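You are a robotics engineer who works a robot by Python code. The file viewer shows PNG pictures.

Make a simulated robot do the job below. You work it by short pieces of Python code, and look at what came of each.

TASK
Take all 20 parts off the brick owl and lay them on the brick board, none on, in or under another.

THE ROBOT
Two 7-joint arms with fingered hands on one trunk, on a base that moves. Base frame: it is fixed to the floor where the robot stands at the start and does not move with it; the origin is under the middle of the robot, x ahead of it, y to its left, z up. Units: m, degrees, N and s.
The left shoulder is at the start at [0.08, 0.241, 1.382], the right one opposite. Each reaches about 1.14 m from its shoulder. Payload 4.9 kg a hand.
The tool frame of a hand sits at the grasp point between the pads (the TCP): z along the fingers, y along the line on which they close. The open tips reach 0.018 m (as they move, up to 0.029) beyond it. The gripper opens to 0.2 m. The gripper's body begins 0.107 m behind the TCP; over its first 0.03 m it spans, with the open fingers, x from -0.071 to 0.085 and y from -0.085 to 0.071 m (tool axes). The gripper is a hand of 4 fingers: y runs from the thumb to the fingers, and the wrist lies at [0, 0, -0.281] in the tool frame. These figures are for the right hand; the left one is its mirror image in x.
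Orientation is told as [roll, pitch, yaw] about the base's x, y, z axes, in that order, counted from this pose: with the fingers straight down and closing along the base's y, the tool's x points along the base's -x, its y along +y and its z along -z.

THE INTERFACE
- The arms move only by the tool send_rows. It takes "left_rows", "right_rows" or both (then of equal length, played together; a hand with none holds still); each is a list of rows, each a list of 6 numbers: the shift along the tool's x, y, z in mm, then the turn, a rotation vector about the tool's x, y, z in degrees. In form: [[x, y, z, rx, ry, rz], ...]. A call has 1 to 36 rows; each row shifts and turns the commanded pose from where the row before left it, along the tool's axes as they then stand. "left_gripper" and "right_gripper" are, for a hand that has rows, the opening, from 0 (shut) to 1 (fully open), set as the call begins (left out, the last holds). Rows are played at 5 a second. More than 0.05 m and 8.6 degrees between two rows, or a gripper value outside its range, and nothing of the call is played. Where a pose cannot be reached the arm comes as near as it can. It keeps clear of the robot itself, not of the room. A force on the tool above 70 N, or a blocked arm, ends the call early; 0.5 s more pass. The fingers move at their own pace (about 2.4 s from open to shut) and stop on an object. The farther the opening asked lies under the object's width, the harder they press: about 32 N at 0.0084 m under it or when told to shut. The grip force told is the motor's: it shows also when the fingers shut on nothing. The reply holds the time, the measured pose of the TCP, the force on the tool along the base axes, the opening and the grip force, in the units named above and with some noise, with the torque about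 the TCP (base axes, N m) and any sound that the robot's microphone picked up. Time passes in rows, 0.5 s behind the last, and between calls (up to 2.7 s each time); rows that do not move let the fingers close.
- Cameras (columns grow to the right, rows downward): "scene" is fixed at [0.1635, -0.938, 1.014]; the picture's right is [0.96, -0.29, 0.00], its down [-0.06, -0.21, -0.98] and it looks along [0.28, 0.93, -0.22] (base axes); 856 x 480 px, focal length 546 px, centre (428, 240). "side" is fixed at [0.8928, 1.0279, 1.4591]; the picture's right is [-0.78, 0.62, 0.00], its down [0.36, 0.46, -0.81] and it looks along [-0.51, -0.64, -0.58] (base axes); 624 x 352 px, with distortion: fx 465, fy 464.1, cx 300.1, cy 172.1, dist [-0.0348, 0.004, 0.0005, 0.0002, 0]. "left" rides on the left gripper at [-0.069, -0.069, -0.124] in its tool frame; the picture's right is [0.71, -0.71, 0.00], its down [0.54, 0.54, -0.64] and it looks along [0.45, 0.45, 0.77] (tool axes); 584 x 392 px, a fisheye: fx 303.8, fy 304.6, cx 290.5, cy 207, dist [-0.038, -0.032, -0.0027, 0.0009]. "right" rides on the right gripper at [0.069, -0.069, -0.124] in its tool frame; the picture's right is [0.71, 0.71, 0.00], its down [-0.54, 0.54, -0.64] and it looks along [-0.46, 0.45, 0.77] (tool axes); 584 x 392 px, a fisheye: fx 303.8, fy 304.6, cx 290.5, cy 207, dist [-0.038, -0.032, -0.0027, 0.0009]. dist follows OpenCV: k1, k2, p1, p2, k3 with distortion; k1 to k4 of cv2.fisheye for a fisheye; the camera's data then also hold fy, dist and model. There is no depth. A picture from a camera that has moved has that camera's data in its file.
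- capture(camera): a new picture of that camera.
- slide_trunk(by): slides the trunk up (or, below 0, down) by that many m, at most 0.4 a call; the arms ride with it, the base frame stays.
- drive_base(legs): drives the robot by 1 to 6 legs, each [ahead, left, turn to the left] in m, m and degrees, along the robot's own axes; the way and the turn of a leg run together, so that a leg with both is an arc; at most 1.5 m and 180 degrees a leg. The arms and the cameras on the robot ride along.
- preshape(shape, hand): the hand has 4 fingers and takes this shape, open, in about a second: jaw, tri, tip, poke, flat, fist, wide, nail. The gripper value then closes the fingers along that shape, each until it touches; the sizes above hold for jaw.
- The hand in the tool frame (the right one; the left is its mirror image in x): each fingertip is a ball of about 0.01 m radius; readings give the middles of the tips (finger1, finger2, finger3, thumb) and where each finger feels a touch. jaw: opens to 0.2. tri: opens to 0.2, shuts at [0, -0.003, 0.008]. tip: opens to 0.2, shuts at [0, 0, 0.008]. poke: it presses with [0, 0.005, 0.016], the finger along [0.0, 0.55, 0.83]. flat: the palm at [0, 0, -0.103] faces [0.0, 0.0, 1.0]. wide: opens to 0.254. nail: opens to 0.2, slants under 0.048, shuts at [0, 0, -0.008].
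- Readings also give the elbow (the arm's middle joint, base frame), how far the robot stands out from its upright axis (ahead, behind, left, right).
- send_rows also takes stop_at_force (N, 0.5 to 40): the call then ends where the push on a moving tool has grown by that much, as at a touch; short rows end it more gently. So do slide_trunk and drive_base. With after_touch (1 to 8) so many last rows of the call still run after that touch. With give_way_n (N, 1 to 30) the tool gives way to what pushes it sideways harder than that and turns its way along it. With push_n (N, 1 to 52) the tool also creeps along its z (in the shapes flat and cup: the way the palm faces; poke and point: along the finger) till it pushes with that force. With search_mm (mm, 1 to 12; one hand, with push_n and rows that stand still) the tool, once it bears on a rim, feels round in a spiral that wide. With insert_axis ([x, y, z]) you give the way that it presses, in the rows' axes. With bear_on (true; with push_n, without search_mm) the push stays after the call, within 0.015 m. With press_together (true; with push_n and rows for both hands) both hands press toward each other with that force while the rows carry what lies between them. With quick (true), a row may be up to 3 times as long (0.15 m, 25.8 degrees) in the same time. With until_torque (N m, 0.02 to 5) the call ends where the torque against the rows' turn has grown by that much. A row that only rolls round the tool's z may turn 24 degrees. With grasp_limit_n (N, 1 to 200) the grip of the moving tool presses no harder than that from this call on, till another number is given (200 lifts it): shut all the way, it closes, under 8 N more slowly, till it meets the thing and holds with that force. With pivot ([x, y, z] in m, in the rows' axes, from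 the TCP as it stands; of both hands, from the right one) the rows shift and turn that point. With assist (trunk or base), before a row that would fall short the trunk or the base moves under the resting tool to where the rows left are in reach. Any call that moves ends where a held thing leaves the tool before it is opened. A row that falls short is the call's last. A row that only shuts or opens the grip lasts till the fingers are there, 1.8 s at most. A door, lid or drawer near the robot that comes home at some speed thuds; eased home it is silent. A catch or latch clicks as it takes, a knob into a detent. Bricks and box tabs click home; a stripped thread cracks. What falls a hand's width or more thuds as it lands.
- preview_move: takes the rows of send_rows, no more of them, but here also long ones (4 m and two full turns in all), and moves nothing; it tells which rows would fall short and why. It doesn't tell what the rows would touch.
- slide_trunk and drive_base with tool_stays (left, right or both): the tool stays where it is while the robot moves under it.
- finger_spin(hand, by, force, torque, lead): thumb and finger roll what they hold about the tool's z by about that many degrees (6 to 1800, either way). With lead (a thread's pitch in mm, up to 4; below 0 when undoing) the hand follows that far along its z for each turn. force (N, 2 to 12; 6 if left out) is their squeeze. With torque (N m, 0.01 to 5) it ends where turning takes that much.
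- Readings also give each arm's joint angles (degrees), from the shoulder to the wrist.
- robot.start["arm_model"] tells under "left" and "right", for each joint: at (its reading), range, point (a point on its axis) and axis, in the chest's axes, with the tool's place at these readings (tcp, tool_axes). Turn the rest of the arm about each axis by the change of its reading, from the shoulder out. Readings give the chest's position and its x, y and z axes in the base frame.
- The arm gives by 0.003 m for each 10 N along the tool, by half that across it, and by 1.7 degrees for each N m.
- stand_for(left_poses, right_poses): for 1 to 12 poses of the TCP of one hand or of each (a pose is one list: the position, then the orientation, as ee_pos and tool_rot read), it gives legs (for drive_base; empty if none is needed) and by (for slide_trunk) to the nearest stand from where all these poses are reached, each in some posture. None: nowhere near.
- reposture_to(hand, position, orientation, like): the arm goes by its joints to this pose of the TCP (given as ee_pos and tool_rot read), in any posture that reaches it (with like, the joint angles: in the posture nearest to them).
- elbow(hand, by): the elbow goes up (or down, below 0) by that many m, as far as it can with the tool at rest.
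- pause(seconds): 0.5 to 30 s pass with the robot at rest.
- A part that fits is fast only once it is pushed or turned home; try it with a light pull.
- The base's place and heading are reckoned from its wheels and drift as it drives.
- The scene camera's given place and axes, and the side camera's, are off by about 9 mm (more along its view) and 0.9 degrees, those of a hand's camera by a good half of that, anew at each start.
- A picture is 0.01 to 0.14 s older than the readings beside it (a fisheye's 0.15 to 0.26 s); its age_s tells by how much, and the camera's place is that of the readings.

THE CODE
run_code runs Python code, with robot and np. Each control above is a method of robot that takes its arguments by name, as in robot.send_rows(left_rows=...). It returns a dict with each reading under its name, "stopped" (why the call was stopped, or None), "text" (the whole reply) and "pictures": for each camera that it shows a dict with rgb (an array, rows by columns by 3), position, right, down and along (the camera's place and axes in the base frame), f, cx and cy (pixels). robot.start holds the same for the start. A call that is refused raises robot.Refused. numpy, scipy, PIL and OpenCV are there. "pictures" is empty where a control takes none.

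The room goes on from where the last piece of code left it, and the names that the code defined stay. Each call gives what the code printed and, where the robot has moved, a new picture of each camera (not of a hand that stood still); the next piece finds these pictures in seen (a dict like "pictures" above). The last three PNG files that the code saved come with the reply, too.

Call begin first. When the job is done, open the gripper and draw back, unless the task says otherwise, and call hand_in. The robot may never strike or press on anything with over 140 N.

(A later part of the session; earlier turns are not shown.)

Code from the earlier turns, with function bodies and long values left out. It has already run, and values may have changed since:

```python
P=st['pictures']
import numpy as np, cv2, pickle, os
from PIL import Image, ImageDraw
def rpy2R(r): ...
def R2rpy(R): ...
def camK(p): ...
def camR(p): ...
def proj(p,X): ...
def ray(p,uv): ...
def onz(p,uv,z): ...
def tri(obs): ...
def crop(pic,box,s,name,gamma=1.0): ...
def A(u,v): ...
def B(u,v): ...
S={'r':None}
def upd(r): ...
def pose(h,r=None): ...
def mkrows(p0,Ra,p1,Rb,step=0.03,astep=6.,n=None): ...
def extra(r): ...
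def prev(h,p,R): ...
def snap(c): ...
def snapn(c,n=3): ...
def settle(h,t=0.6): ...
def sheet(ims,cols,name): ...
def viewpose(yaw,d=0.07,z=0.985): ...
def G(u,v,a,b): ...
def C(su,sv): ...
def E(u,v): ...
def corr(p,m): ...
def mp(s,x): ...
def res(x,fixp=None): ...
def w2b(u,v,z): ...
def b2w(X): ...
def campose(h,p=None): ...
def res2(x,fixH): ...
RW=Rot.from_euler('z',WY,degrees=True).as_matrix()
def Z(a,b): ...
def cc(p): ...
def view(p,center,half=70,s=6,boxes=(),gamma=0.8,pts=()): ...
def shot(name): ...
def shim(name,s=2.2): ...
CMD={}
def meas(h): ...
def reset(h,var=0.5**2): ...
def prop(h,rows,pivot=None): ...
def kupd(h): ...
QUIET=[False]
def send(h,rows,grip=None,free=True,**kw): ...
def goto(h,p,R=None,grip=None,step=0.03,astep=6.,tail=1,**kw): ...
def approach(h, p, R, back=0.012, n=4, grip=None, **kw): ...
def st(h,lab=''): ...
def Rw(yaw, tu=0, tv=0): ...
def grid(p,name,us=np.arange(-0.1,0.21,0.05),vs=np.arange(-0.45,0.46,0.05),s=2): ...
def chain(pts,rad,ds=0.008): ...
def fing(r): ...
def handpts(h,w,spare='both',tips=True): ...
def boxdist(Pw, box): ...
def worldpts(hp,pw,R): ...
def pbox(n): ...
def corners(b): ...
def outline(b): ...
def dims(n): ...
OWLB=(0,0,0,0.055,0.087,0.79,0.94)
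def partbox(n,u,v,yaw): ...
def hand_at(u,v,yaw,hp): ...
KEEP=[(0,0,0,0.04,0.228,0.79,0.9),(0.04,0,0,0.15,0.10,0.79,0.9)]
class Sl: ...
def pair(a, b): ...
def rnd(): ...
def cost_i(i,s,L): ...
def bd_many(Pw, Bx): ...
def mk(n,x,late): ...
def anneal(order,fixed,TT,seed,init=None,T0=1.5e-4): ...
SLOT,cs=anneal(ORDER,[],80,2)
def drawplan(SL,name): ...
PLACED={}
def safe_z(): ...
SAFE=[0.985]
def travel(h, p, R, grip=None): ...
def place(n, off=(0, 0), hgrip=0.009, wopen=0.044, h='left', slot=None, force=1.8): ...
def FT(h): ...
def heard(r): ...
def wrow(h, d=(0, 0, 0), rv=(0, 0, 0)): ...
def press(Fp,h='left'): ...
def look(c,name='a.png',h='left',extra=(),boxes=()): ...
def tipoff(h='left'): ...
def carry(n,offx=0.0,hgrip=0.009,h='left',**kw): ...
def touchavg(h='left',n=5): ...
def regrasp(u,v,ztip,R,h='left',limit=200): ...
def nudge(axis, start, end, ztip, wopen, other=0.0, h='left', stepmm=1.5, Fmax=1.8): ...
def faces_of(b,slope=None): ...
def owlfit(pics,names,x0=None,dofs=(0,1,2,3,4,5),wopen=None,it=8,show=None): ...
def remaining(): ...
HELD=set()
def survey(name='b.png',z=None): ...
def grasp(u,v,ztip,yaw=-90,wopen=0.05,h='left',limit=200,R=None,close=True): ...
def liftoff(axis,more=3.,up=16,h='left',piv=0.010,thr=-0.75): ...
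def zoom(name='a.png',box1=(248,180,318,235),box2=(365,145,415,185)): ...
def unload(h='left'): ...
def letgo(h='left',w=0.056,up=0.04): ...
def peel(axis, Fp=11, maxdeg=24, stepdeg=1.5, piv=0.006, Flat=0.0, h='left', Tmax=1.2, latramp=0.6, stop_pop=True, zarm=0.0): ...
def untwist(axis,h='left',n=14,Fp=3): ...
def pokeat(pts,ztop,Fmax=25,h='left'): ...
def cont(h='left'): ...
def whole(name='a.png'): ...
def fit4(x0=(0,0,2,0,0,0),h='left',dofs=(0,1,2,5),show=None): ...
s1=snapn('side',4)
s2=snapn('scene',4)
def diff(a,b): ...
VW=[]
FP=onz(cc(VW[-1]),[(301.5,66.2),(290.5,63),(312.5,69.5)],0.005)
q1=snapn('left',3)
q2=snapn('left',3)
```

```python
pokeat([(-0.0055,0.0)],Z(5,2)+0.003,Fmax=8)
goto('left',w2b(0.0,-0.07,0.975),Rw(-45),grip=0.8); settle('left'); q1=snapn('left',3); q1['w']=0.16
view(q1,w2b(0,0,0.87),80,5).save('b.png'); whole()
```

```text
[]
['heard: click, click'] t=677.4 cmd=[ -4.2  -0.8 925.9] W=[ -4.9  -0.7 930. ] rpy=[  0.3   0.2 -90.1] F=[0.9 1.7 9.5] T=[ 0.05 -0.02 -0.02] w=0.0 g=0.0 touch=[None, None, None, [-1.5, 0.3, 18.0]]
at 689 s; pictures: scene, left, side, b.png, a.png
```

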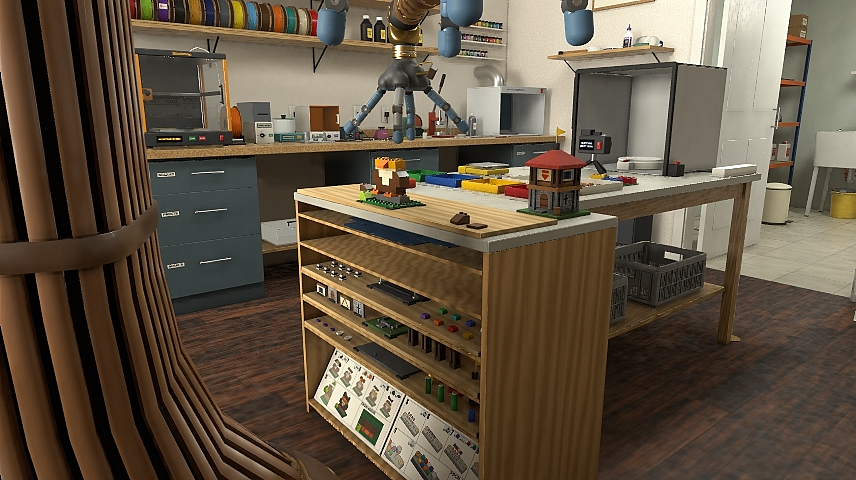

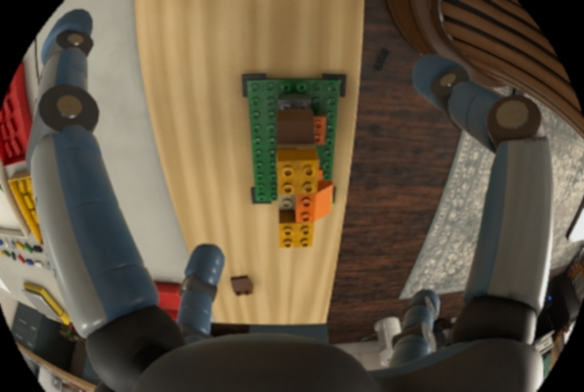

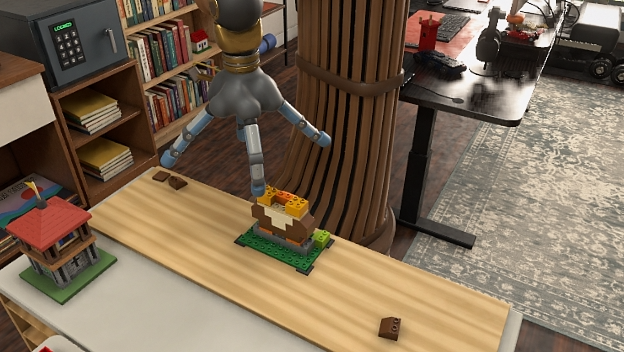

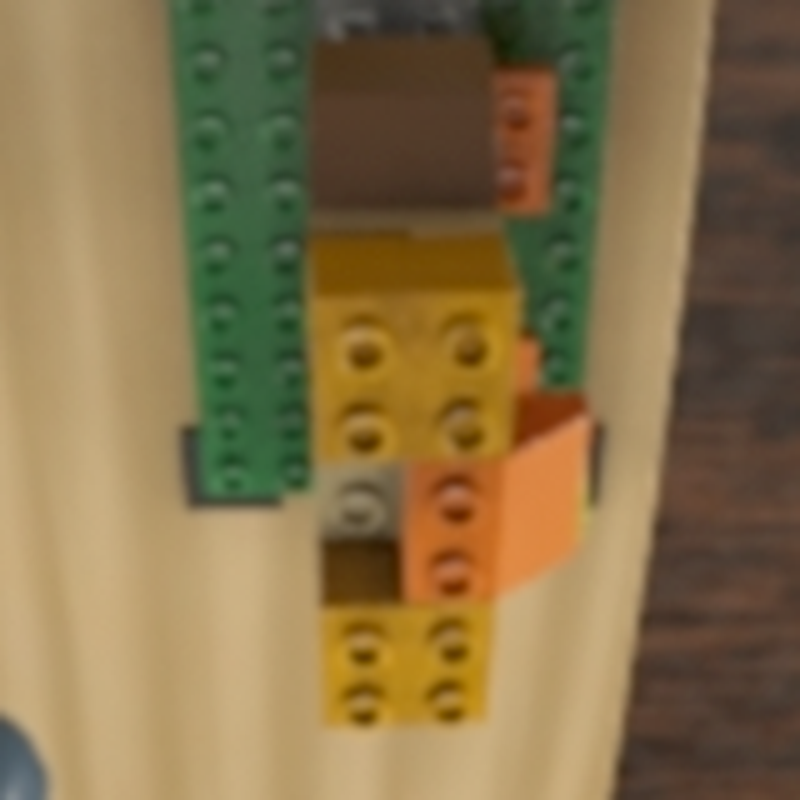

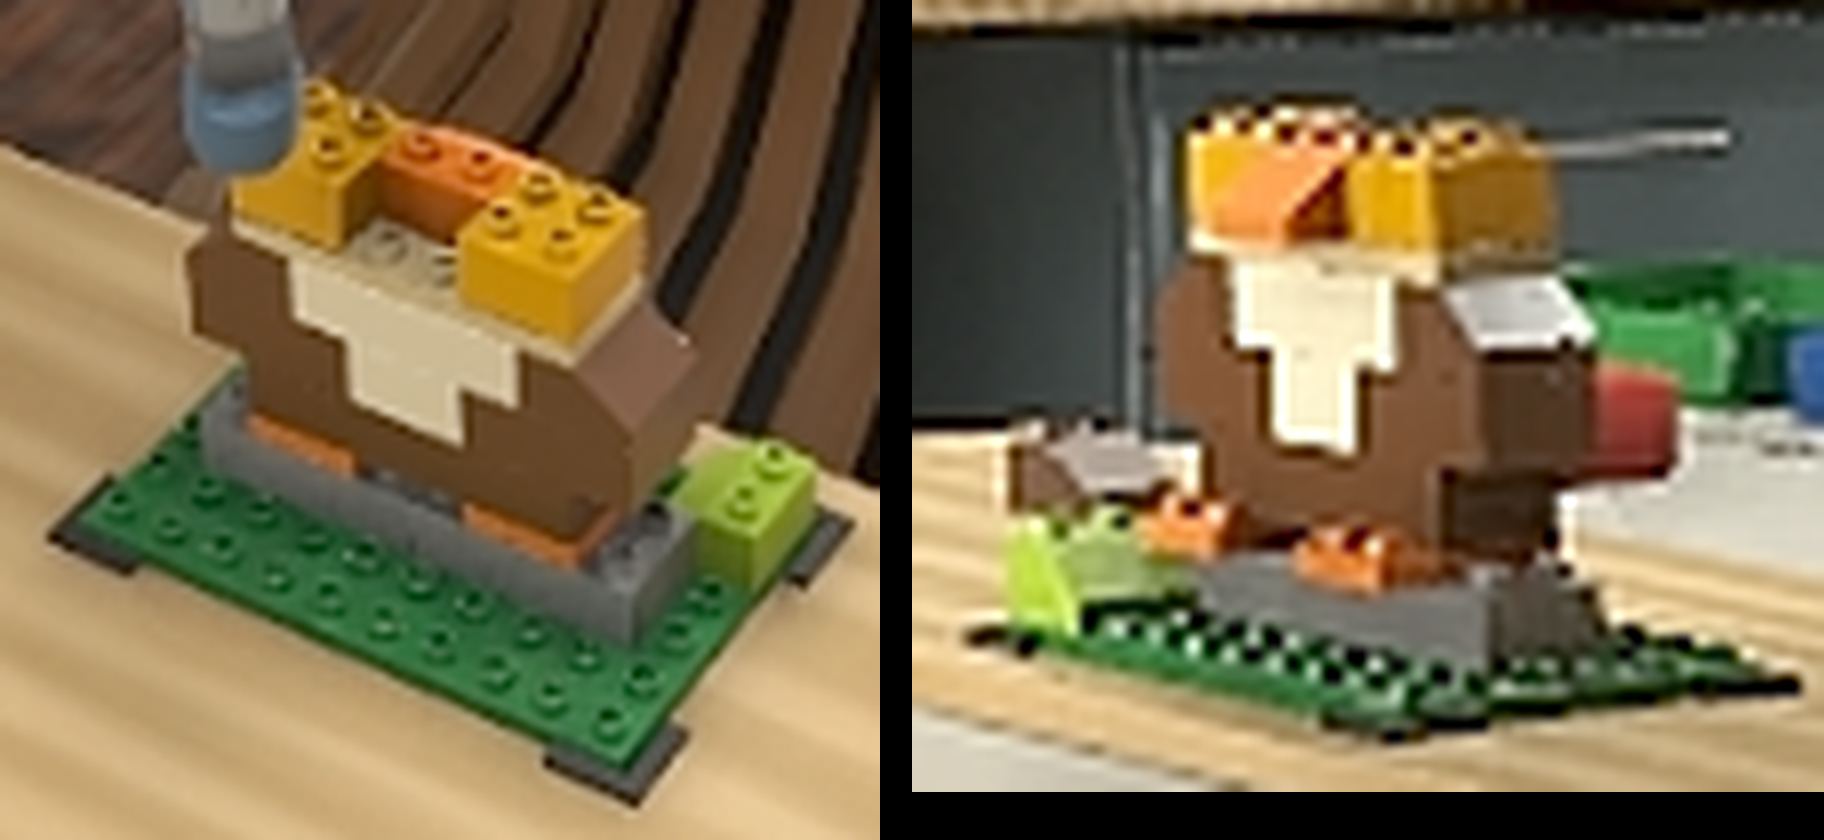

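```python
def peel2(axis,Fp=8,Flat=0.,h='left',maxdeg=26,after=10,half=0.016,depth=0.018,latramp=0.4,stepdeg=1.5,Mfree=0.06,Mmax=0.9,verbose=True):
    ax=np.array(axis,float); lean=np.cross(ax,[0,0,1]); a=0; QUIET[0]=True; apop=None; low=0; done=False; log=[]; w0=S['r'][h+'_grip_width']
    while a<maxdeg:
        F,T=FT(h); M=CMD[h]['R'].T@RW
        pv=M@(lean*(0.004 if apop is None else half*0.8))+np.array([0,0,0.008 if apop is None else 0.014])
        fl=Flat*np.clip(0.2+(-T@ax)/latramp,0,1); fp=Fp
        dz=np.clip((F[2]-fp)*0.25,-0.8,0.8); dl=np.clip((F@lean-fl)*0.22,-0.9,0.9); da=np.clip(F@ax*0.1,-0.4,0.4)
        r=send(h,[wrow(h,lean*dl+ax*da+[0,0,dz],ax*stepdeg)]+[[0]*6]*2,free=False,pivot=[float(x) for x in pv]); a+=stepdeg
        F,T=FT(h); Mx=-T@ax-F[2]*half-F@lean*depth; hs=' '.join(heard(r)).replace('heard: ','')
        log.append(f"a={a:.1f} Fl={F@lean:.1f} Fz={F[2]:.1f} M={Mx:.2f} w={r[h+'_grip_width']*1000:.1f} z={meas(h)[0][2]*1000:.1f} {hs}")
        if 'pop' in hs and apop is None: apop=a
        if r['stopped'] or 'thud' in hs or Mx>Mmax or r[h+'_grip_width']<w0-0.004: log.append('ABORT '+str(r['stopped'])); break
        if apop is not None:
            low=low+1 if Mx<Mfree else 0
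            if low>=2 and a>=apop+3: done=True; break
            if a>=apop+after: break
    QUIET[0]=False; print('\n'.join('   '+l for l in log)); return done
def take(n,u,v,ztip,axis=(0,1,0),R=None,Fp=8,Flat=1.5,wopen=0.054,**kw):
    if not grasp(u,v,ztip,R=R,wopen=wopen): return False
    press(Fp-1)
    if not peel2(axis,Fp=Fp,Flat=Flat,**kw): print('not free'); return False
    return liftoff(axis,more=0,up=24)
ok=take('yelR',0.0005,-0.0335,Z(4,2)+0.011); whole()
```

```text
at t=696.6 cmd=[  0.5 -33.4 906.5] W=[  0.4 -32.5 906.4] rpy=[  0.1  -0.  -89.9] F=[ 0.1 -0.8  0.4] T=[-0.03  0.   -0.03] w=53.3 g=0.0 touch=None
shut t=699.5 cmd=[  0.5 -33.4 906.5] W=[  0.2 -32.9 906.2] rpy=[  0.1  -0.  -89.9] F=[0.2 0.2 0. ] T=[ 0.02  0.03 -0.01] w=29.5 g=32.0 touch=[None, [0.6, 15.2, 6.2], None, [-0.1, -16.7, 6.1]]
pressed t=702.3 cmd=[  0.5 -33.4 900.3] W=[ -0.1 -32.4 904.6] rpy=[  0.1  -0.  -89.9] F=[-0.9 -1.6  7.6] T=[-0.04  0.03  0.02] w=29.9 g=31.6 touch=[None, [-0.1, 15.0, 6.6], None, [0.7, -16.6, 5.8]]
   a=1.5 Fl=0.1 Fz=7.0 M=-0.08 w=29.9 z=904.3 
   a=3.0 Fl=1.3 Fz=6.5 M=-0.03 w=29.9 z=903.9 click
   a=4.5 Fl=1.8 Fz=7.3 M=0.00 w=30.2 z=903.0 
   a=6.0 Fl=0.2 Fz=7.0 M=0.07 w=30.2 z=904.2 
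   a=7.5 Fl=2.4 Fz=6.9 M=0.14 w=30.3 z=903.7 pop
   a=9.0 Fl=1.5 Fz=7.2 M=0.09 w=30.3 z=903.8 
   a=10.5 Fl=1.5 Fz=7.1 M=0.15 w=30.3 z=904.2 
   a=12.0 Fl=1.9 Fz=8.1 M=0.09 w=30.2 z=904.0 
   a=13.5 Fl=1.3 Fz=7.6 M=0.12 w=30.4 z=904.2 
   a=15.0 Fl=2.4 Fz=7.9 M=0.02 w=30.4 z=904.4 
   a=16.5 Fl=0.7 Fz=8.3 M=-0.02 w=30.4 z=905.4 
  lift Fz [6.5, 4.1, 2.1, 1.8, 0.1, -1.5]
STUCK t=718.3 cmd=[  4.7 -32.9 907.9] W=[  4.8 -32.9 908.5] rpy=[-16.5  -0.1 -90.1] F=[ 0.2  0.6 -1.5] T=[-0.01 -0.04  0.02] w=29.7 g=32.3 touch=[None, [-0.2, 15.9, 8.5], None, [0.0, -15.5, 6.1]]
at 718 s; pictures: scene, left, side, a.png
```

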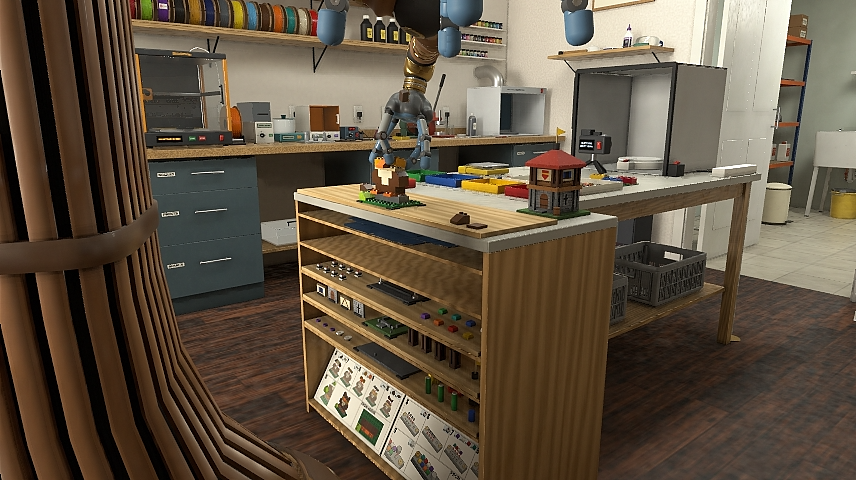

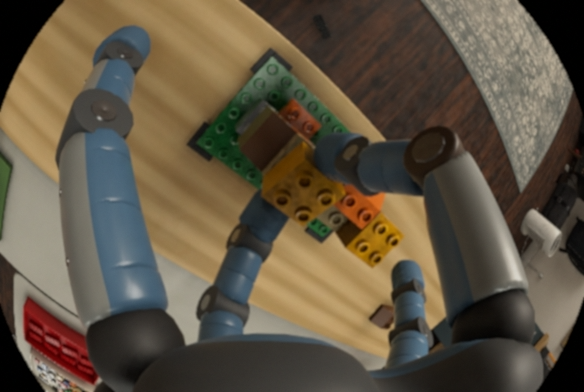

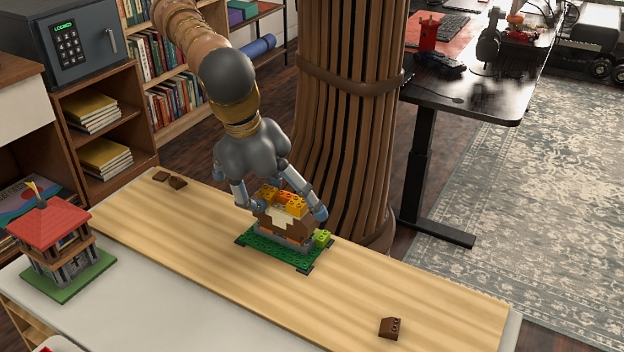

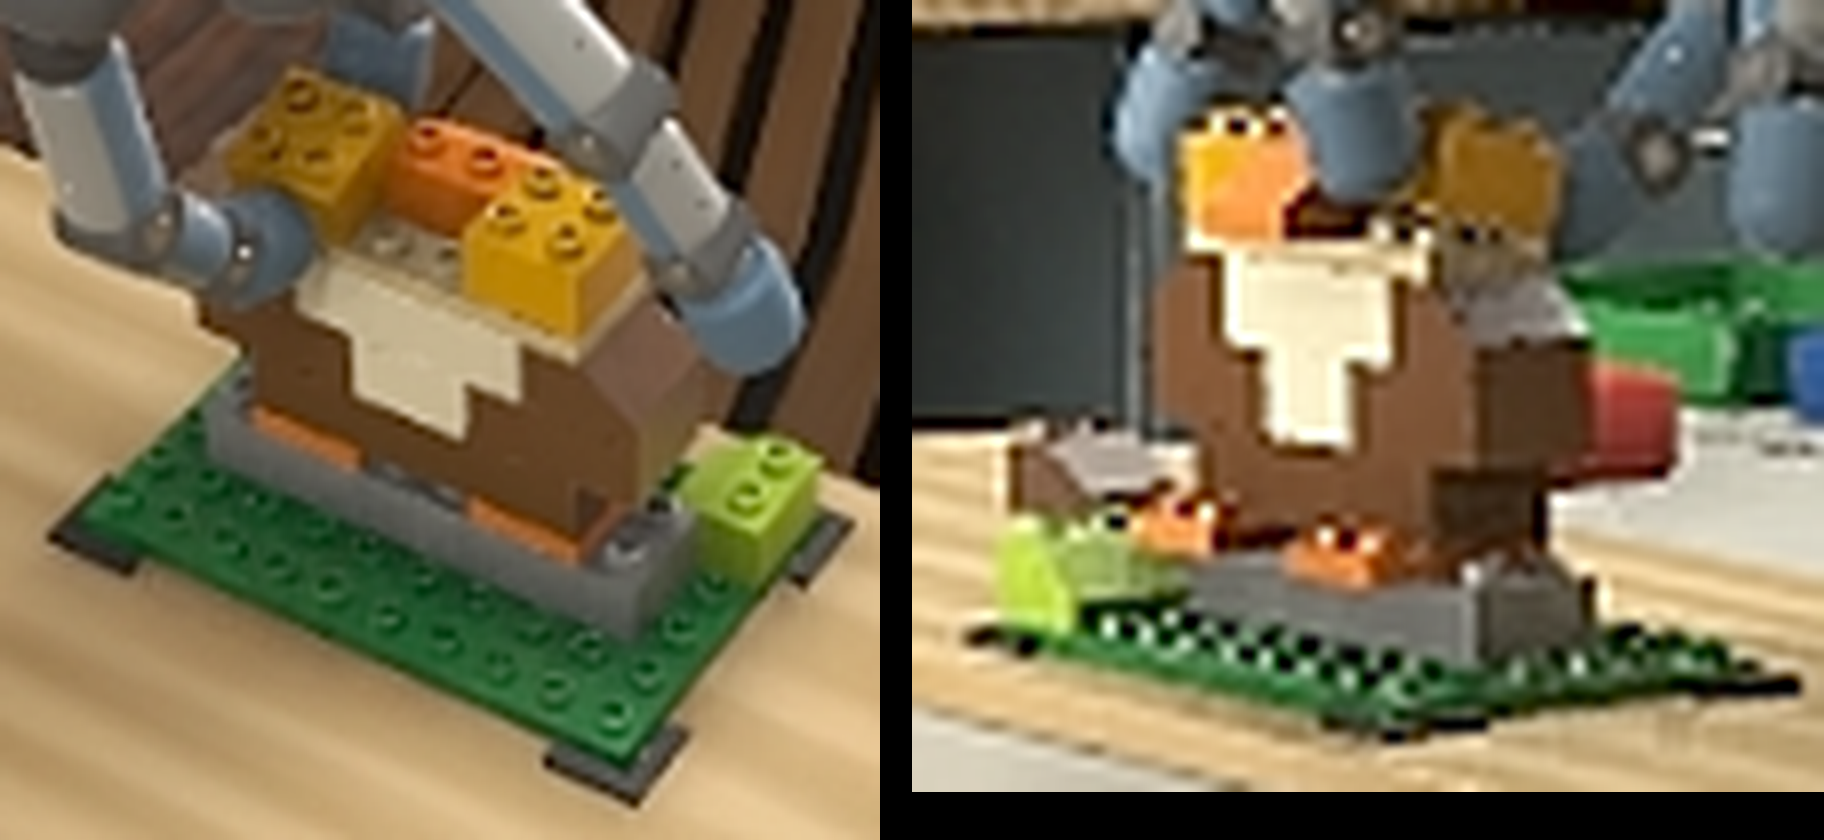

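```python
def tiltmore(axis,deg,Fp=3,h='left',half=0.016,depth=0.018,stepdeg=1.5):
    ax=np.array(axis,float); lean=np.cross(ax,[0,0,1]); QUIET[0]=True; log=[]
    for i in range(6):
        if FT(h)[0][2]>Fp-1: break
        send(h,[wrow(h,(0,0,-1.0))]+[[0]*6]*2,free=False)
    for i in range(int(round(deg/stepdeg))):
        F,T=FT(h); Mw=CMD[h]['R'].T@RW; ly=np.sign((Mw@lean)[1])
        pv=[0,float(ly*half*0.9),depth*0.9]
        r=send(h,[wrow(h,lean*np.clip(F@lean*0.15,-.5,.5)+ax*np.clip(F@ax*0.1,-.4,.4)+[0,0,np.clip((F[2]-Fp)*0.25,-.8,.8)],ax*stepdeg)]+[[0]*6]*2,free=False,pivot=pv)
        F,T=FT(h); log.append((round(float(F@lean),1),round(float(F[2]),1),round(float(-T@ax),2),' '.join(heard(r))))
        if r['stopped']: print(r['stopped']); break
    QUIET[0]=False; print('  more',log)
tiltmore((0,1,0),7.5); ok=liftoff((0,1,0),more=0,up=24); whole()
```

```text
more [(-0.3, 3.4, 0.02, ''), (-0.5, 2.0, 0.03, ''), (-0.6, 3.4, 0.0, ''), (0.1, 1.1, -0.0, ''), (-1.6, 5.4, -0.01, '')]
  lift Fz [1.5, -0.1, 0.2, -0.1, 0.3, 0.2, -0.2, -0.1]
lifted t=732.9 cmd=[  7.  -33.7 917.7] W=[  6.6 -32.6 917.7] rpy=[-24.   0. -90.] F=[-0.1  0.1 -0.1] T=[ 0.01 -0.    0.01] w=29.2 g=32.4 touch=[None, [-1.0, 14.7, 6.8], None, [0.4, -17.3, 6.4]]
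at 733 s; pictures: scene, left, side, a.png
```

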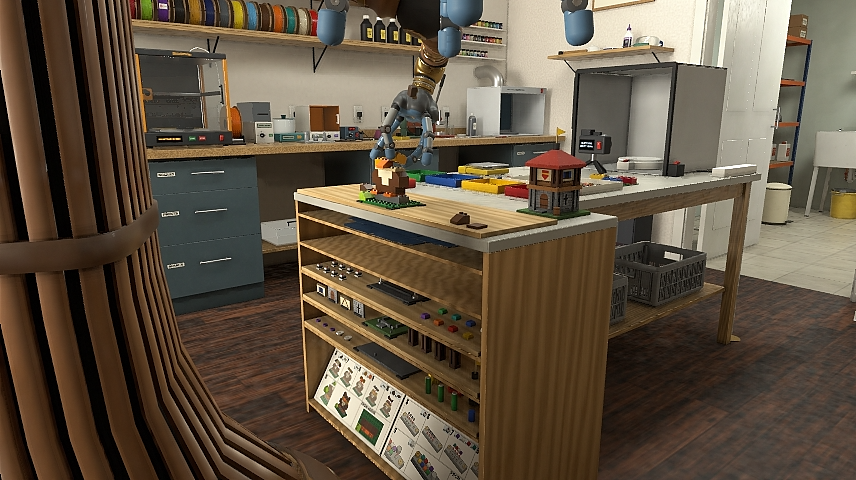

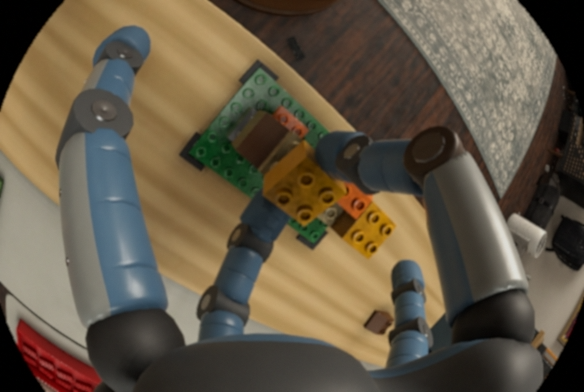

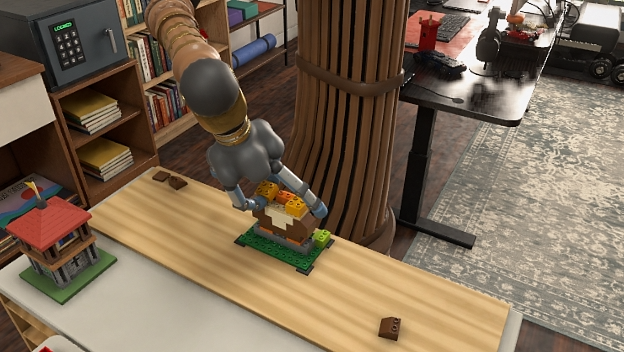

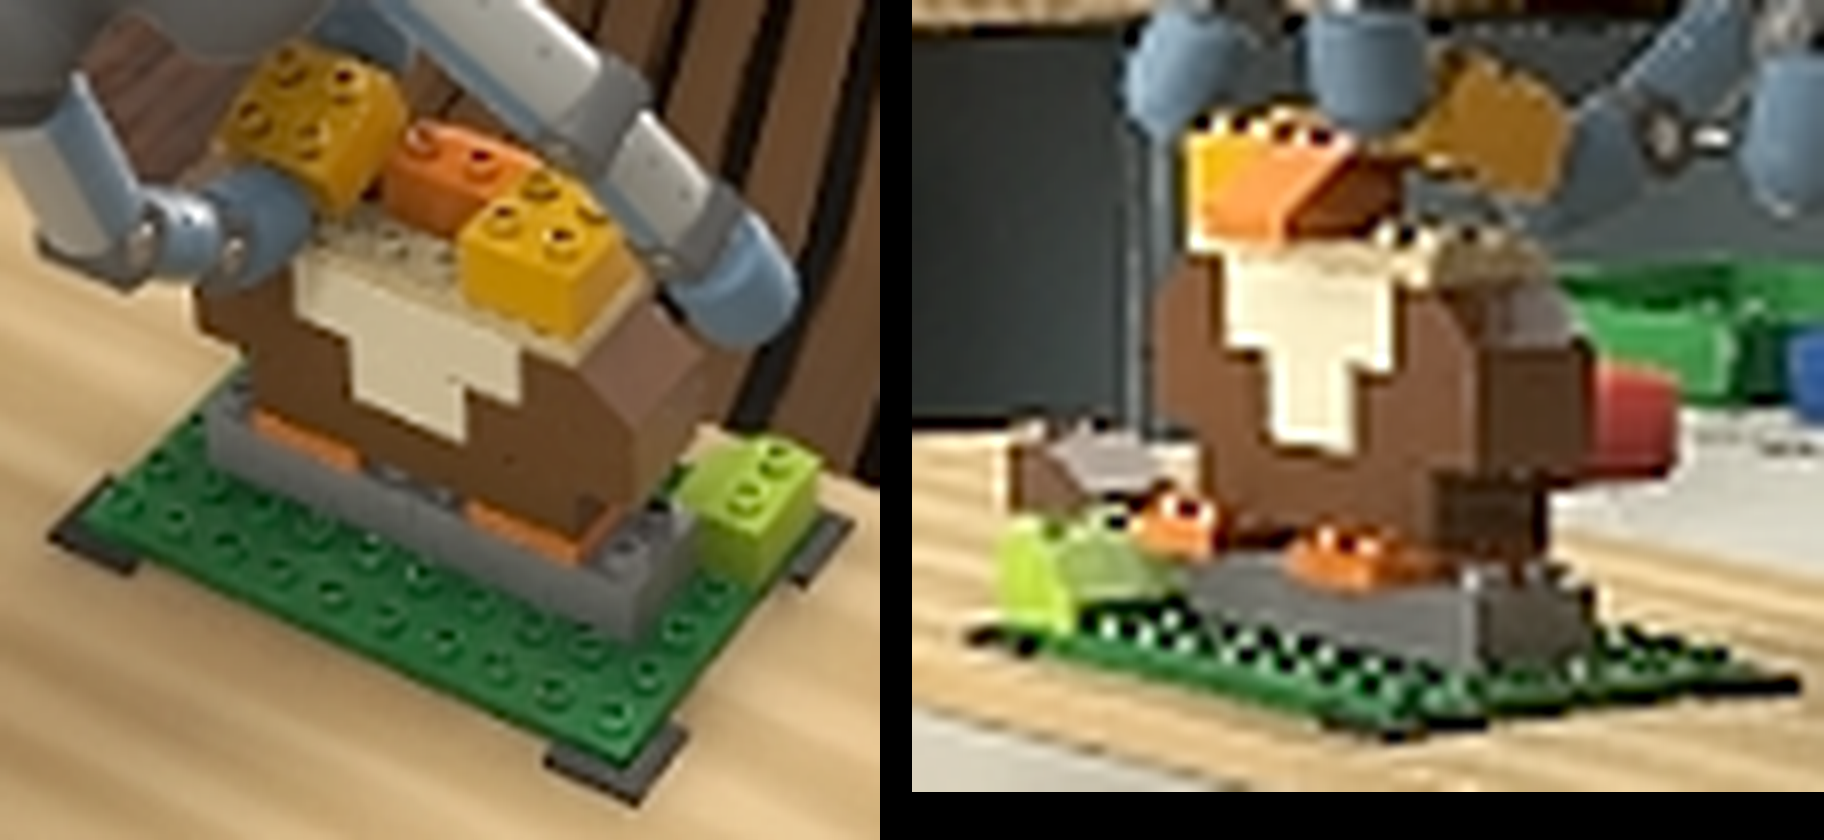

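```python
import inspect
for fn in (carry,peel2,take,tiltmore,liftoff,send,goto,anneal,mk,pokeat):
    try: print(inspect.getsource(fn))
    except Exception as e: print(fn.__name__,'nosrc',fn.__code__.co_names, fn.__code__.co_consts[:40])
st('left')
q=snapn('left',2); Image.fromarray(q['rgb']).resize((1168,784),Image.LANCZOS).save('a.png')
```

```text
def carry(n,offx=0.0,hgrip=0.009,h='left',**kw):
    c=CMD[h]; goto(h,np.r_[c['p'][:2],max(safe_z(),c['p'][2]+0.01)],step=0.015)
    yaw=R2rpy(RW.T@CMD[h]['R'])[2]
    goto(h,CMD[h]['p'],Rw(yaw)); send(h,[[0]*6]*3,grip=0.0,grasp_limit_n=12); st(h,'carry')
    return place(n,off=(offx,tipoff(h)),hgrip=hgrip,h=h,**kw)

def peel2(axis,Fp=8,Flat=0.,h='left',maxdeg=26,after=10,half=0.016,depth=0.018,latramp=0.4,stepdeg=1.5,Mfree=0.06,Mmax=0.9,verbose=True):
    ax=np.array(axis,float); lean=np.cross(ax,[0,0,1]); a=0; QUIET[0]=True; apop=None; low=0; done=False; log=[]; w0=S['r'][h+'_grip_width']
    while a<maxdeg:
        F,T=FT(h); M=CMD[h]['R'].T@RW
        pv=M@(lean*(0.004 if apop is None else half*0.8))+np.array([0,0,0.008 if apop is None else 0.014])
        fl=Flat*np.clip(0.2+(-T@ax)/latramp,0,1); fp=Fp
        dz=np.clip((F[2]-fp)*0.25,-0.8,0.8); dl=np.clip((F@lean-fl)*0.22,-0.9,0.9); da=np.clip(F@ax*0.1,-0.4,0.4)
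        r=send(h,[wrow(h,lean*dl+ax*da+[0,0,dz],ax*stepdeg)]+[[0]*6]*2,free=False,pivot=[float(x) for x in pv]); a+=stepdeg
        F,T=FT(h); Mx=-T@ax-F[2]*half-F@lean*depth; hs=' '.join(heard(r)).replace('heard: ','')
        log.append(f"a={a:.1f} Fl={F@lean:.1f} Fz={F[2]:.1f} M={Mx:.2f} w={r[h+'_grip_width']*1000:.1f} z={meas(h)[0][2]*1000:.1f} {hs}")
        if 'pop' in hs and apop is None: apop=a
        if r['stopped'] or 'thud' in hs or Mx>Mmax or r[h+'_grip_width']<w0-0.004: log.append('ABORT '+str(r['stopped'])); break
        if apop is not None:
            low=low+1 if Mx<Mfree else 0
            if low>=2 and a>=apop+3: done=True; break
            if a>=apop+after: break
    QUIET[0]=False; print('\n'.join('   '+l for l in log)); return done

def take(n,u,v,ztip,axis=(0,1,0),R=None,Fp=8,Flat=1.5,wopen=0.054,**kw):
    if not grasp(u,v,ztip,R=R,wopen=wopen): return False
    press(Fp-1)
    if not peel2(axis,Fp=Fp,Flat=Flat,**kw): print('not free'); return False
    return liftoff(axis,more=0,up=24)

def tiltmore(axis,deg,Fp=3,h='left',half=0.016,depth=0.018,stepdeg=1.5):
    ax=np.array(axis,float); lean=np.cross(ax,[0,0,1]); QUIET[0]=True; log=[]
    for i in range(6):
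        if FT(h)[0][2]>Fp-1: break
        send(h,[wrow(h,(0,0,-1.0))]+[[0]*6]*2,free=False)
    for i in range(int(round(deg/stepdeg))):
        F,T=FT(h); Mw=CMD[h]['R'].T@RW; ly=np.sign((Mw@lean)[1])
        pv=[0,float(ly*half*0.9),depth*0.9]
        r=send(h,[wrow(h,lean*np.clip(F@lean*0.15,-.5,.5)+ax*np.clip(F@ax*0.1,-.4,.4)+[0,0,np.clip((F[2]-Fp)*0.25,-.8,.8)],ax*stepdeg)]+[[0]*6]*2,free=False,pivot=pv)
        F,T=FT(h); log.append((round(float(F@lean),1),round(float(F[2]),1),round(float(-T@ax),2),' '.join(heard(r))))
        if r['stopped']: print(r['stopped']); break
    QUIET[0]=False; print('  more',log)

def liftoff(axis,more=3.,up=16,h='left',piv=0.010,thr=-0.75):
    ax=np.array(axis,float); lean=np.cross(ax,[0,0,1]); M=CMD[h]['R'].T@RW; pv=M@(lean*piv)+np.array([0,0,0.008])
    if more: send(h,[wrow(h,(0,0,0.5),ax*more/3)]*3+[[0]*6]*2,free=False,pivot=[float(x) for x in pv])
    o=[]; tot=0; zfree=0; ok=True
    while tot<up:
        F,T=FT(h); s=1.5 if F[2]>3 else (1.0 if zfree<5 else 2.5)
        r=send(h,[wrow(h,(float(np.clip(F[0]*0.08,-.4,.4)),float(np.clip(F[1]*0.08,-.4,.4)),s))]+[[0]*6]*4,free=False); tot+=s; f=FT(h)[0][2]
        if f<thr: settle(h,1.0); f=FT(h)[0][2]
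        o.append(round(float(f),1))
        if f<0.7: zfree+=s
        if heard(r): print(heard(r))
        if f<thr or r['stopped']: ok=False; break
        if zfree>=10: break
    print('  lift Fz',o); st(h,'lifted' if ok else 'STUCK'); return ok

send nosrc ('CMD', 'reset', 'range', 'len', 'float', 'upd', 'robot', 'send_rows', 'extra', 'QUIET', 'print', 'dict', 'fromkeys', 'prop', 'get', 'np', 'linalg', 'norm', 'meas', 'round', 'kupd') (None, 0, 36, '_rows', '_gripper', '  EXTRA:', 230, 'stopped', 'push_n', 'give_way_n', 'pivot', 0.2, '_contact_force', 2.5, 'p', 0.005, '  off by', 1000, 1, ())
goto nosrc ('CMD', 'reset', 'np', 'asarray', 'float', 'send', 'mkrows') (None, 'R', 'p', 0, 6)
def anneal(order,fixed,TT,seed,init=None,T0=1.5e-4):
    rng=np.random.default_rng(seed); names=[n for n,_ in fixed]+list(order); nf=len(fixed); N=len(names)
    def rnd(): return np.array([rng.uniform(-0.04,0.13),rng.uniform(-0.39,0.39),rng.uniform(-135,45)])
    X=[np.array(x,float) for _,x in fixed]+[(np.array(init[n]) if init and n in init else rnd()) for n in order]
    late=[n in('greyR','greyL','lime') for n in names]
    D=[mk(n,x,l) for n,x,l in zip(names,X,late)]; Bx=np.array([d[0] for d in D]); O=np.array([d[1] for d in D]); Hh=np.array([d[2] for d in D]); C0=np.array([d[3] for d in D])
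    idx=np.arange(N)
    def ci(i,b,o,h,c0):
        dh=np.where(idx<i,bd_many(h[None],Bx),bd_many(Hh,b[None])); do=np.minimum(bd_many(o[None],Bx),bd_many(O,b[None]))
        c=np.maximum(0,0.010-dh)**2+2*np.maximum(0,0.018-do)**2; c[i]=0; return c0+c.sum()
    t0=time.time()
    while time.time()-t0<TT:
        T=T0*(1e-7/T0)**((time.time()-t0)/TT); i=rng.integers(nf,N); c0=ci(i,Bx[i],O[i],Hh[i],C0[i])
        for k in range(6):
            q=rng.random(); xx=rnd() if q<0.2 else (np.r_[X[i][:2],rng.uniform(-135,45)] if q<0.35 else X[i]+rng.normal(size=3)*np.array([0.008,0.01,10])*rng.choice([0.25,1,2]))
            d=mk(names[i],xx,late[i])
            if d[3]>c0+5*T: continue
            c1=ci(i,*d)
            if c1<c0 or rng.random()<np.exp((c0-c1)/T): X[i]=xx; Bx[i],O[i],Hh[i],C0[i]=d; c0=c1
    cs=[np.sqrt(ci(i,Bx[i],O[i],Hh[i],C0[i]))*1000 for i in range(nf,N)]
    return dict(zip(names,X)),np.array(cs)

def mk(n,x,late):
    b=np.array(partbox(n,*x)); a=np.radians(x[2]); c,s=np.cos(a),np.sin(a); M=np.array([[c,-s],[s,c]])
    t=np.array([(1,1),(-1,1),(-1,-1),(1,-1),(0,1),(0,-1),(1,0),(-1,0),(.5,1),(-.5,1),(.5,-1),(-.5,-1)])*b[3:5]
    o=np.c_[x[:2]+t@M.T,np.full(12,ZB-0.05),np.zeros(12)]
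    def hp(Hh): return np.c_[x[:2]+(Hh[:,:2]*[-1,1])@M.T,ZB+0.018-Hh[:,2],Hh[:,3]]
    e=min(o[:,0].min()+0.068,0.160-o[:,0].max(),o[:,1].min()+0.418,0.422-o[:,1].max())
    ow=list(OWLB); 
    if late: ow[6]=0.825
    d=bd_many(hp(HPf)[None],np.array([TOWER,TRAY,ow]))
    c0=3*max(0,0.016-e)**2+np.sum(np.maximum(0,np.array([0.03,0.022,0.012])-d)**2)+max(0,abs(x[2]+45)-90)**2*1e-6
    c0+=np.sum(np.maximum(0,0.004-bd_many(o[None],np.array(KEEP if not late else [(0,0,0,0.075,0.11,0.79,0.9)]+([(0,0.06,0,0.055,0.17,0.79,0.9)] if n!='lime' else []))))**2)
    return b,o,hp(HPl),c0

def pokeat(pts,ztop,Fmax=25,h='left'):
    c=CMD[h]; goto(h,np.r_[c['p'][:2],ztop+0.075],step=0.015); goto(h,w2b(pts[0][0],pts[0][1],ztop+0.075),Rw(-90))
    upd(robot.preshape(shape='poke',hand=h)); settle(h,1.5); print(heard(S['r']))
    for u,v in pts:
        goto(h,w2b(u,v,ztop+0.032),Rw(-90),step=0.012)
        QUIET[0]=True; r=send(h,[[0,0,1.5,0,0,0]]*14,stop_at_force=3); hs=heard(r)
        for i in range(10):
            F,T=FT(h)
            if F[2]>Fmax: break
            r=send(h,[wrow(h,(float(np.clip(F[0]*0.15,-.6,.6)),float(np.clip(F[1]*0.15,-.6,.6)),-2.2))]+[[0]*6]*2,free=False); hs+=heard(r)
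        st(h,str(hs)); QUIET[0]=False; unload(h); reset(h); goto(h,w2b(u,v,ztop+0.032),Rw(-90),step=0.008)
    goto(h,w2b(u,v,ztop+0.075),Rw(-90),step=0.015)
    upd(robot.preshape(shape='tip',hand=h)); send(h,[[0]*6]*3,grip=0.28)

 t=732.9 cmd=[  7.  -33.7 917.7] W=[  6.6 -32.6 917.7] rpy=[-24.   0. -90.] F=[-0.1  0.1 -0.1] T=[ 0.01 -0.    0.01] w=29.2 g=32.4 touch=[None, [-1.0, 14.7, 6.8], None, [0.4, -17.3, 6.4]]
at 733 s; pictures: a.png
```

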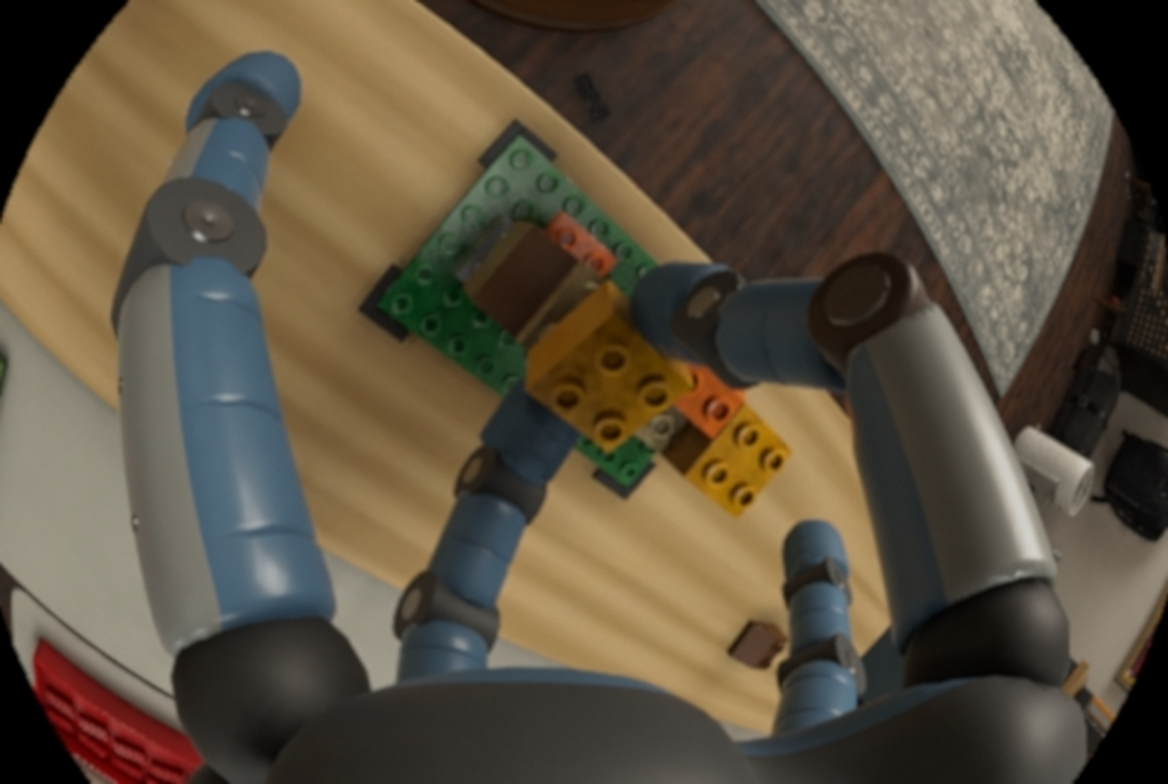

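```python
print(PLACED, HELD)
ORDER2=['yelR','yelL','beak','tan','wingR','wingL','cr4','br3R','br3L','cr2','br6','footR','footL','greyR','greyL','lime','dark']
fixed=[(n,PLACED[n]) for n in PLACED]
best=None
for seed in (1,2):
    SL,cs=anneal(ORDER2,fixed,12,seed,init=SLOT,T0=1e-5)
    print(np.round(cs,1), (cs**2).sum())
    if best is None or (cs**2).sum()<best[0]: best=((cs**2).sum(),SL)
SLOT2=best[1]
for n in ORDER2: print(n,np.round(SLOT2[n],3))
drawplan(SLOT2,'a.png')
print(KEEP,OWLB)
```

```text
{'earR': array([-0.0322, -0.3185, -9.0063]), 'earL': array([  0.0921,   0.2634, -77.2935]), 'tile': array([ -0.0343,  -0.3775, -83.3223])} {'dark'}
[0.  0.  0.1 0.1 0.1 0.  0.5 0.  0.  0.  0.5 0.  0.  4.1 0.1 0.  0. ] 17.143497116941358
[0.  0.  0.1 0.8 0.  0.  0.  0.  0.  0.  0.  0.  0.  4.1 0.1 0.  0. ] 17.58238973195415
yelR [ 0.065  0.172 16.297]
yelL [  0.121   0.214 -94.606]
beak [ -0.03   -0.257 -59.564]
tan [  0.127  -0.157 -89.472]
wingR [ 0.103  0.122 -9.604]
wingL [  0.024  -0.284 -21.671]
cr4 [   0.108   -0.259 -132.044]
br3R [ 0.106  0.368 43.481]
br3L [   0.034    0.349 -115.208]
cr2 [-0.029  0.377 20.036]
br6 [  0.084  -0.351 -67.225]
footR [ 0.028 -0.373 22.781]
footL [ 0.068 -0.179  0.407]
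greyR [ 0.111 -0.047 41.177]
greyL [-0.016 -0.172 31.08 ]
lime [-0.006  0.165  3.825]
dark [ 0.     0.266 23.197]
[(0, 0, 0, 0.04, 0.228, 0.79, 0.9), (0.04, 0, 0, 0.15, 0.1, 0.79, 0.9)] (0, 0, 0, 0.055, 0.087, 0.79, 0.94)
at 733 s; pictures: a.png
```

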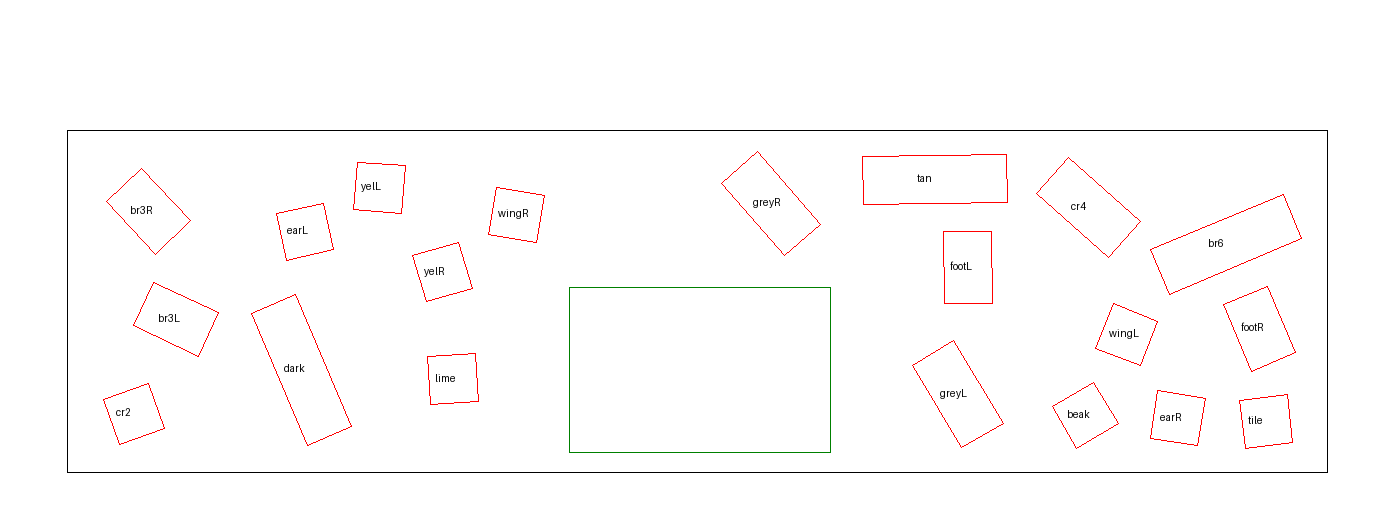

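```python
SLOT_OLD=dict(SLOT); SLOT.update(SLOT2)
ok=carry('yelR',offx=0.0015,hgrip=0.010); print(ok)
S['pim'].save('a.png'); whole('b.png')
```

```text
carry t=736.4 cmd=[  6.9 -33.7 965.4] W=[  6.7 -32.3 965.4] rpy=[ -0.2  -0.2 -90.1] F=[ 0.  -0.3  0.1] T=[0.02 0.   0.01] w=28.7 g=13.3 touch=[None, [0.5, 14.4, 7.1], None, [0.3, -17.6, 7.5]]
down True t=746.6 cmd=[ 67.1 174.4 811.3] W=[ 67.1 174.4 811.3] rpy=[-0.   0.2 16.3] F=[ 0.5 -0.3  0.6] T=[ 0.02 -0.02 -0.02] w=28.0 g=11.8 touch=[None, [-0.4, 15.4, 8.7], None, [-0.2, -16.9, 7.1]]
open t=748.5 cmd=[ 67.1 174.4 811.3] W=[ 67.2 174.8 811. ] rpy=[-0.1  0.2 16.3] F=[ 0.1 -0.2  0.3] T=[ 0.01  0.02 -0.03] w=44.9 g=0.0 touch=None
True
at 751 s; pictures: scene, left, side, a.png, b.png
```

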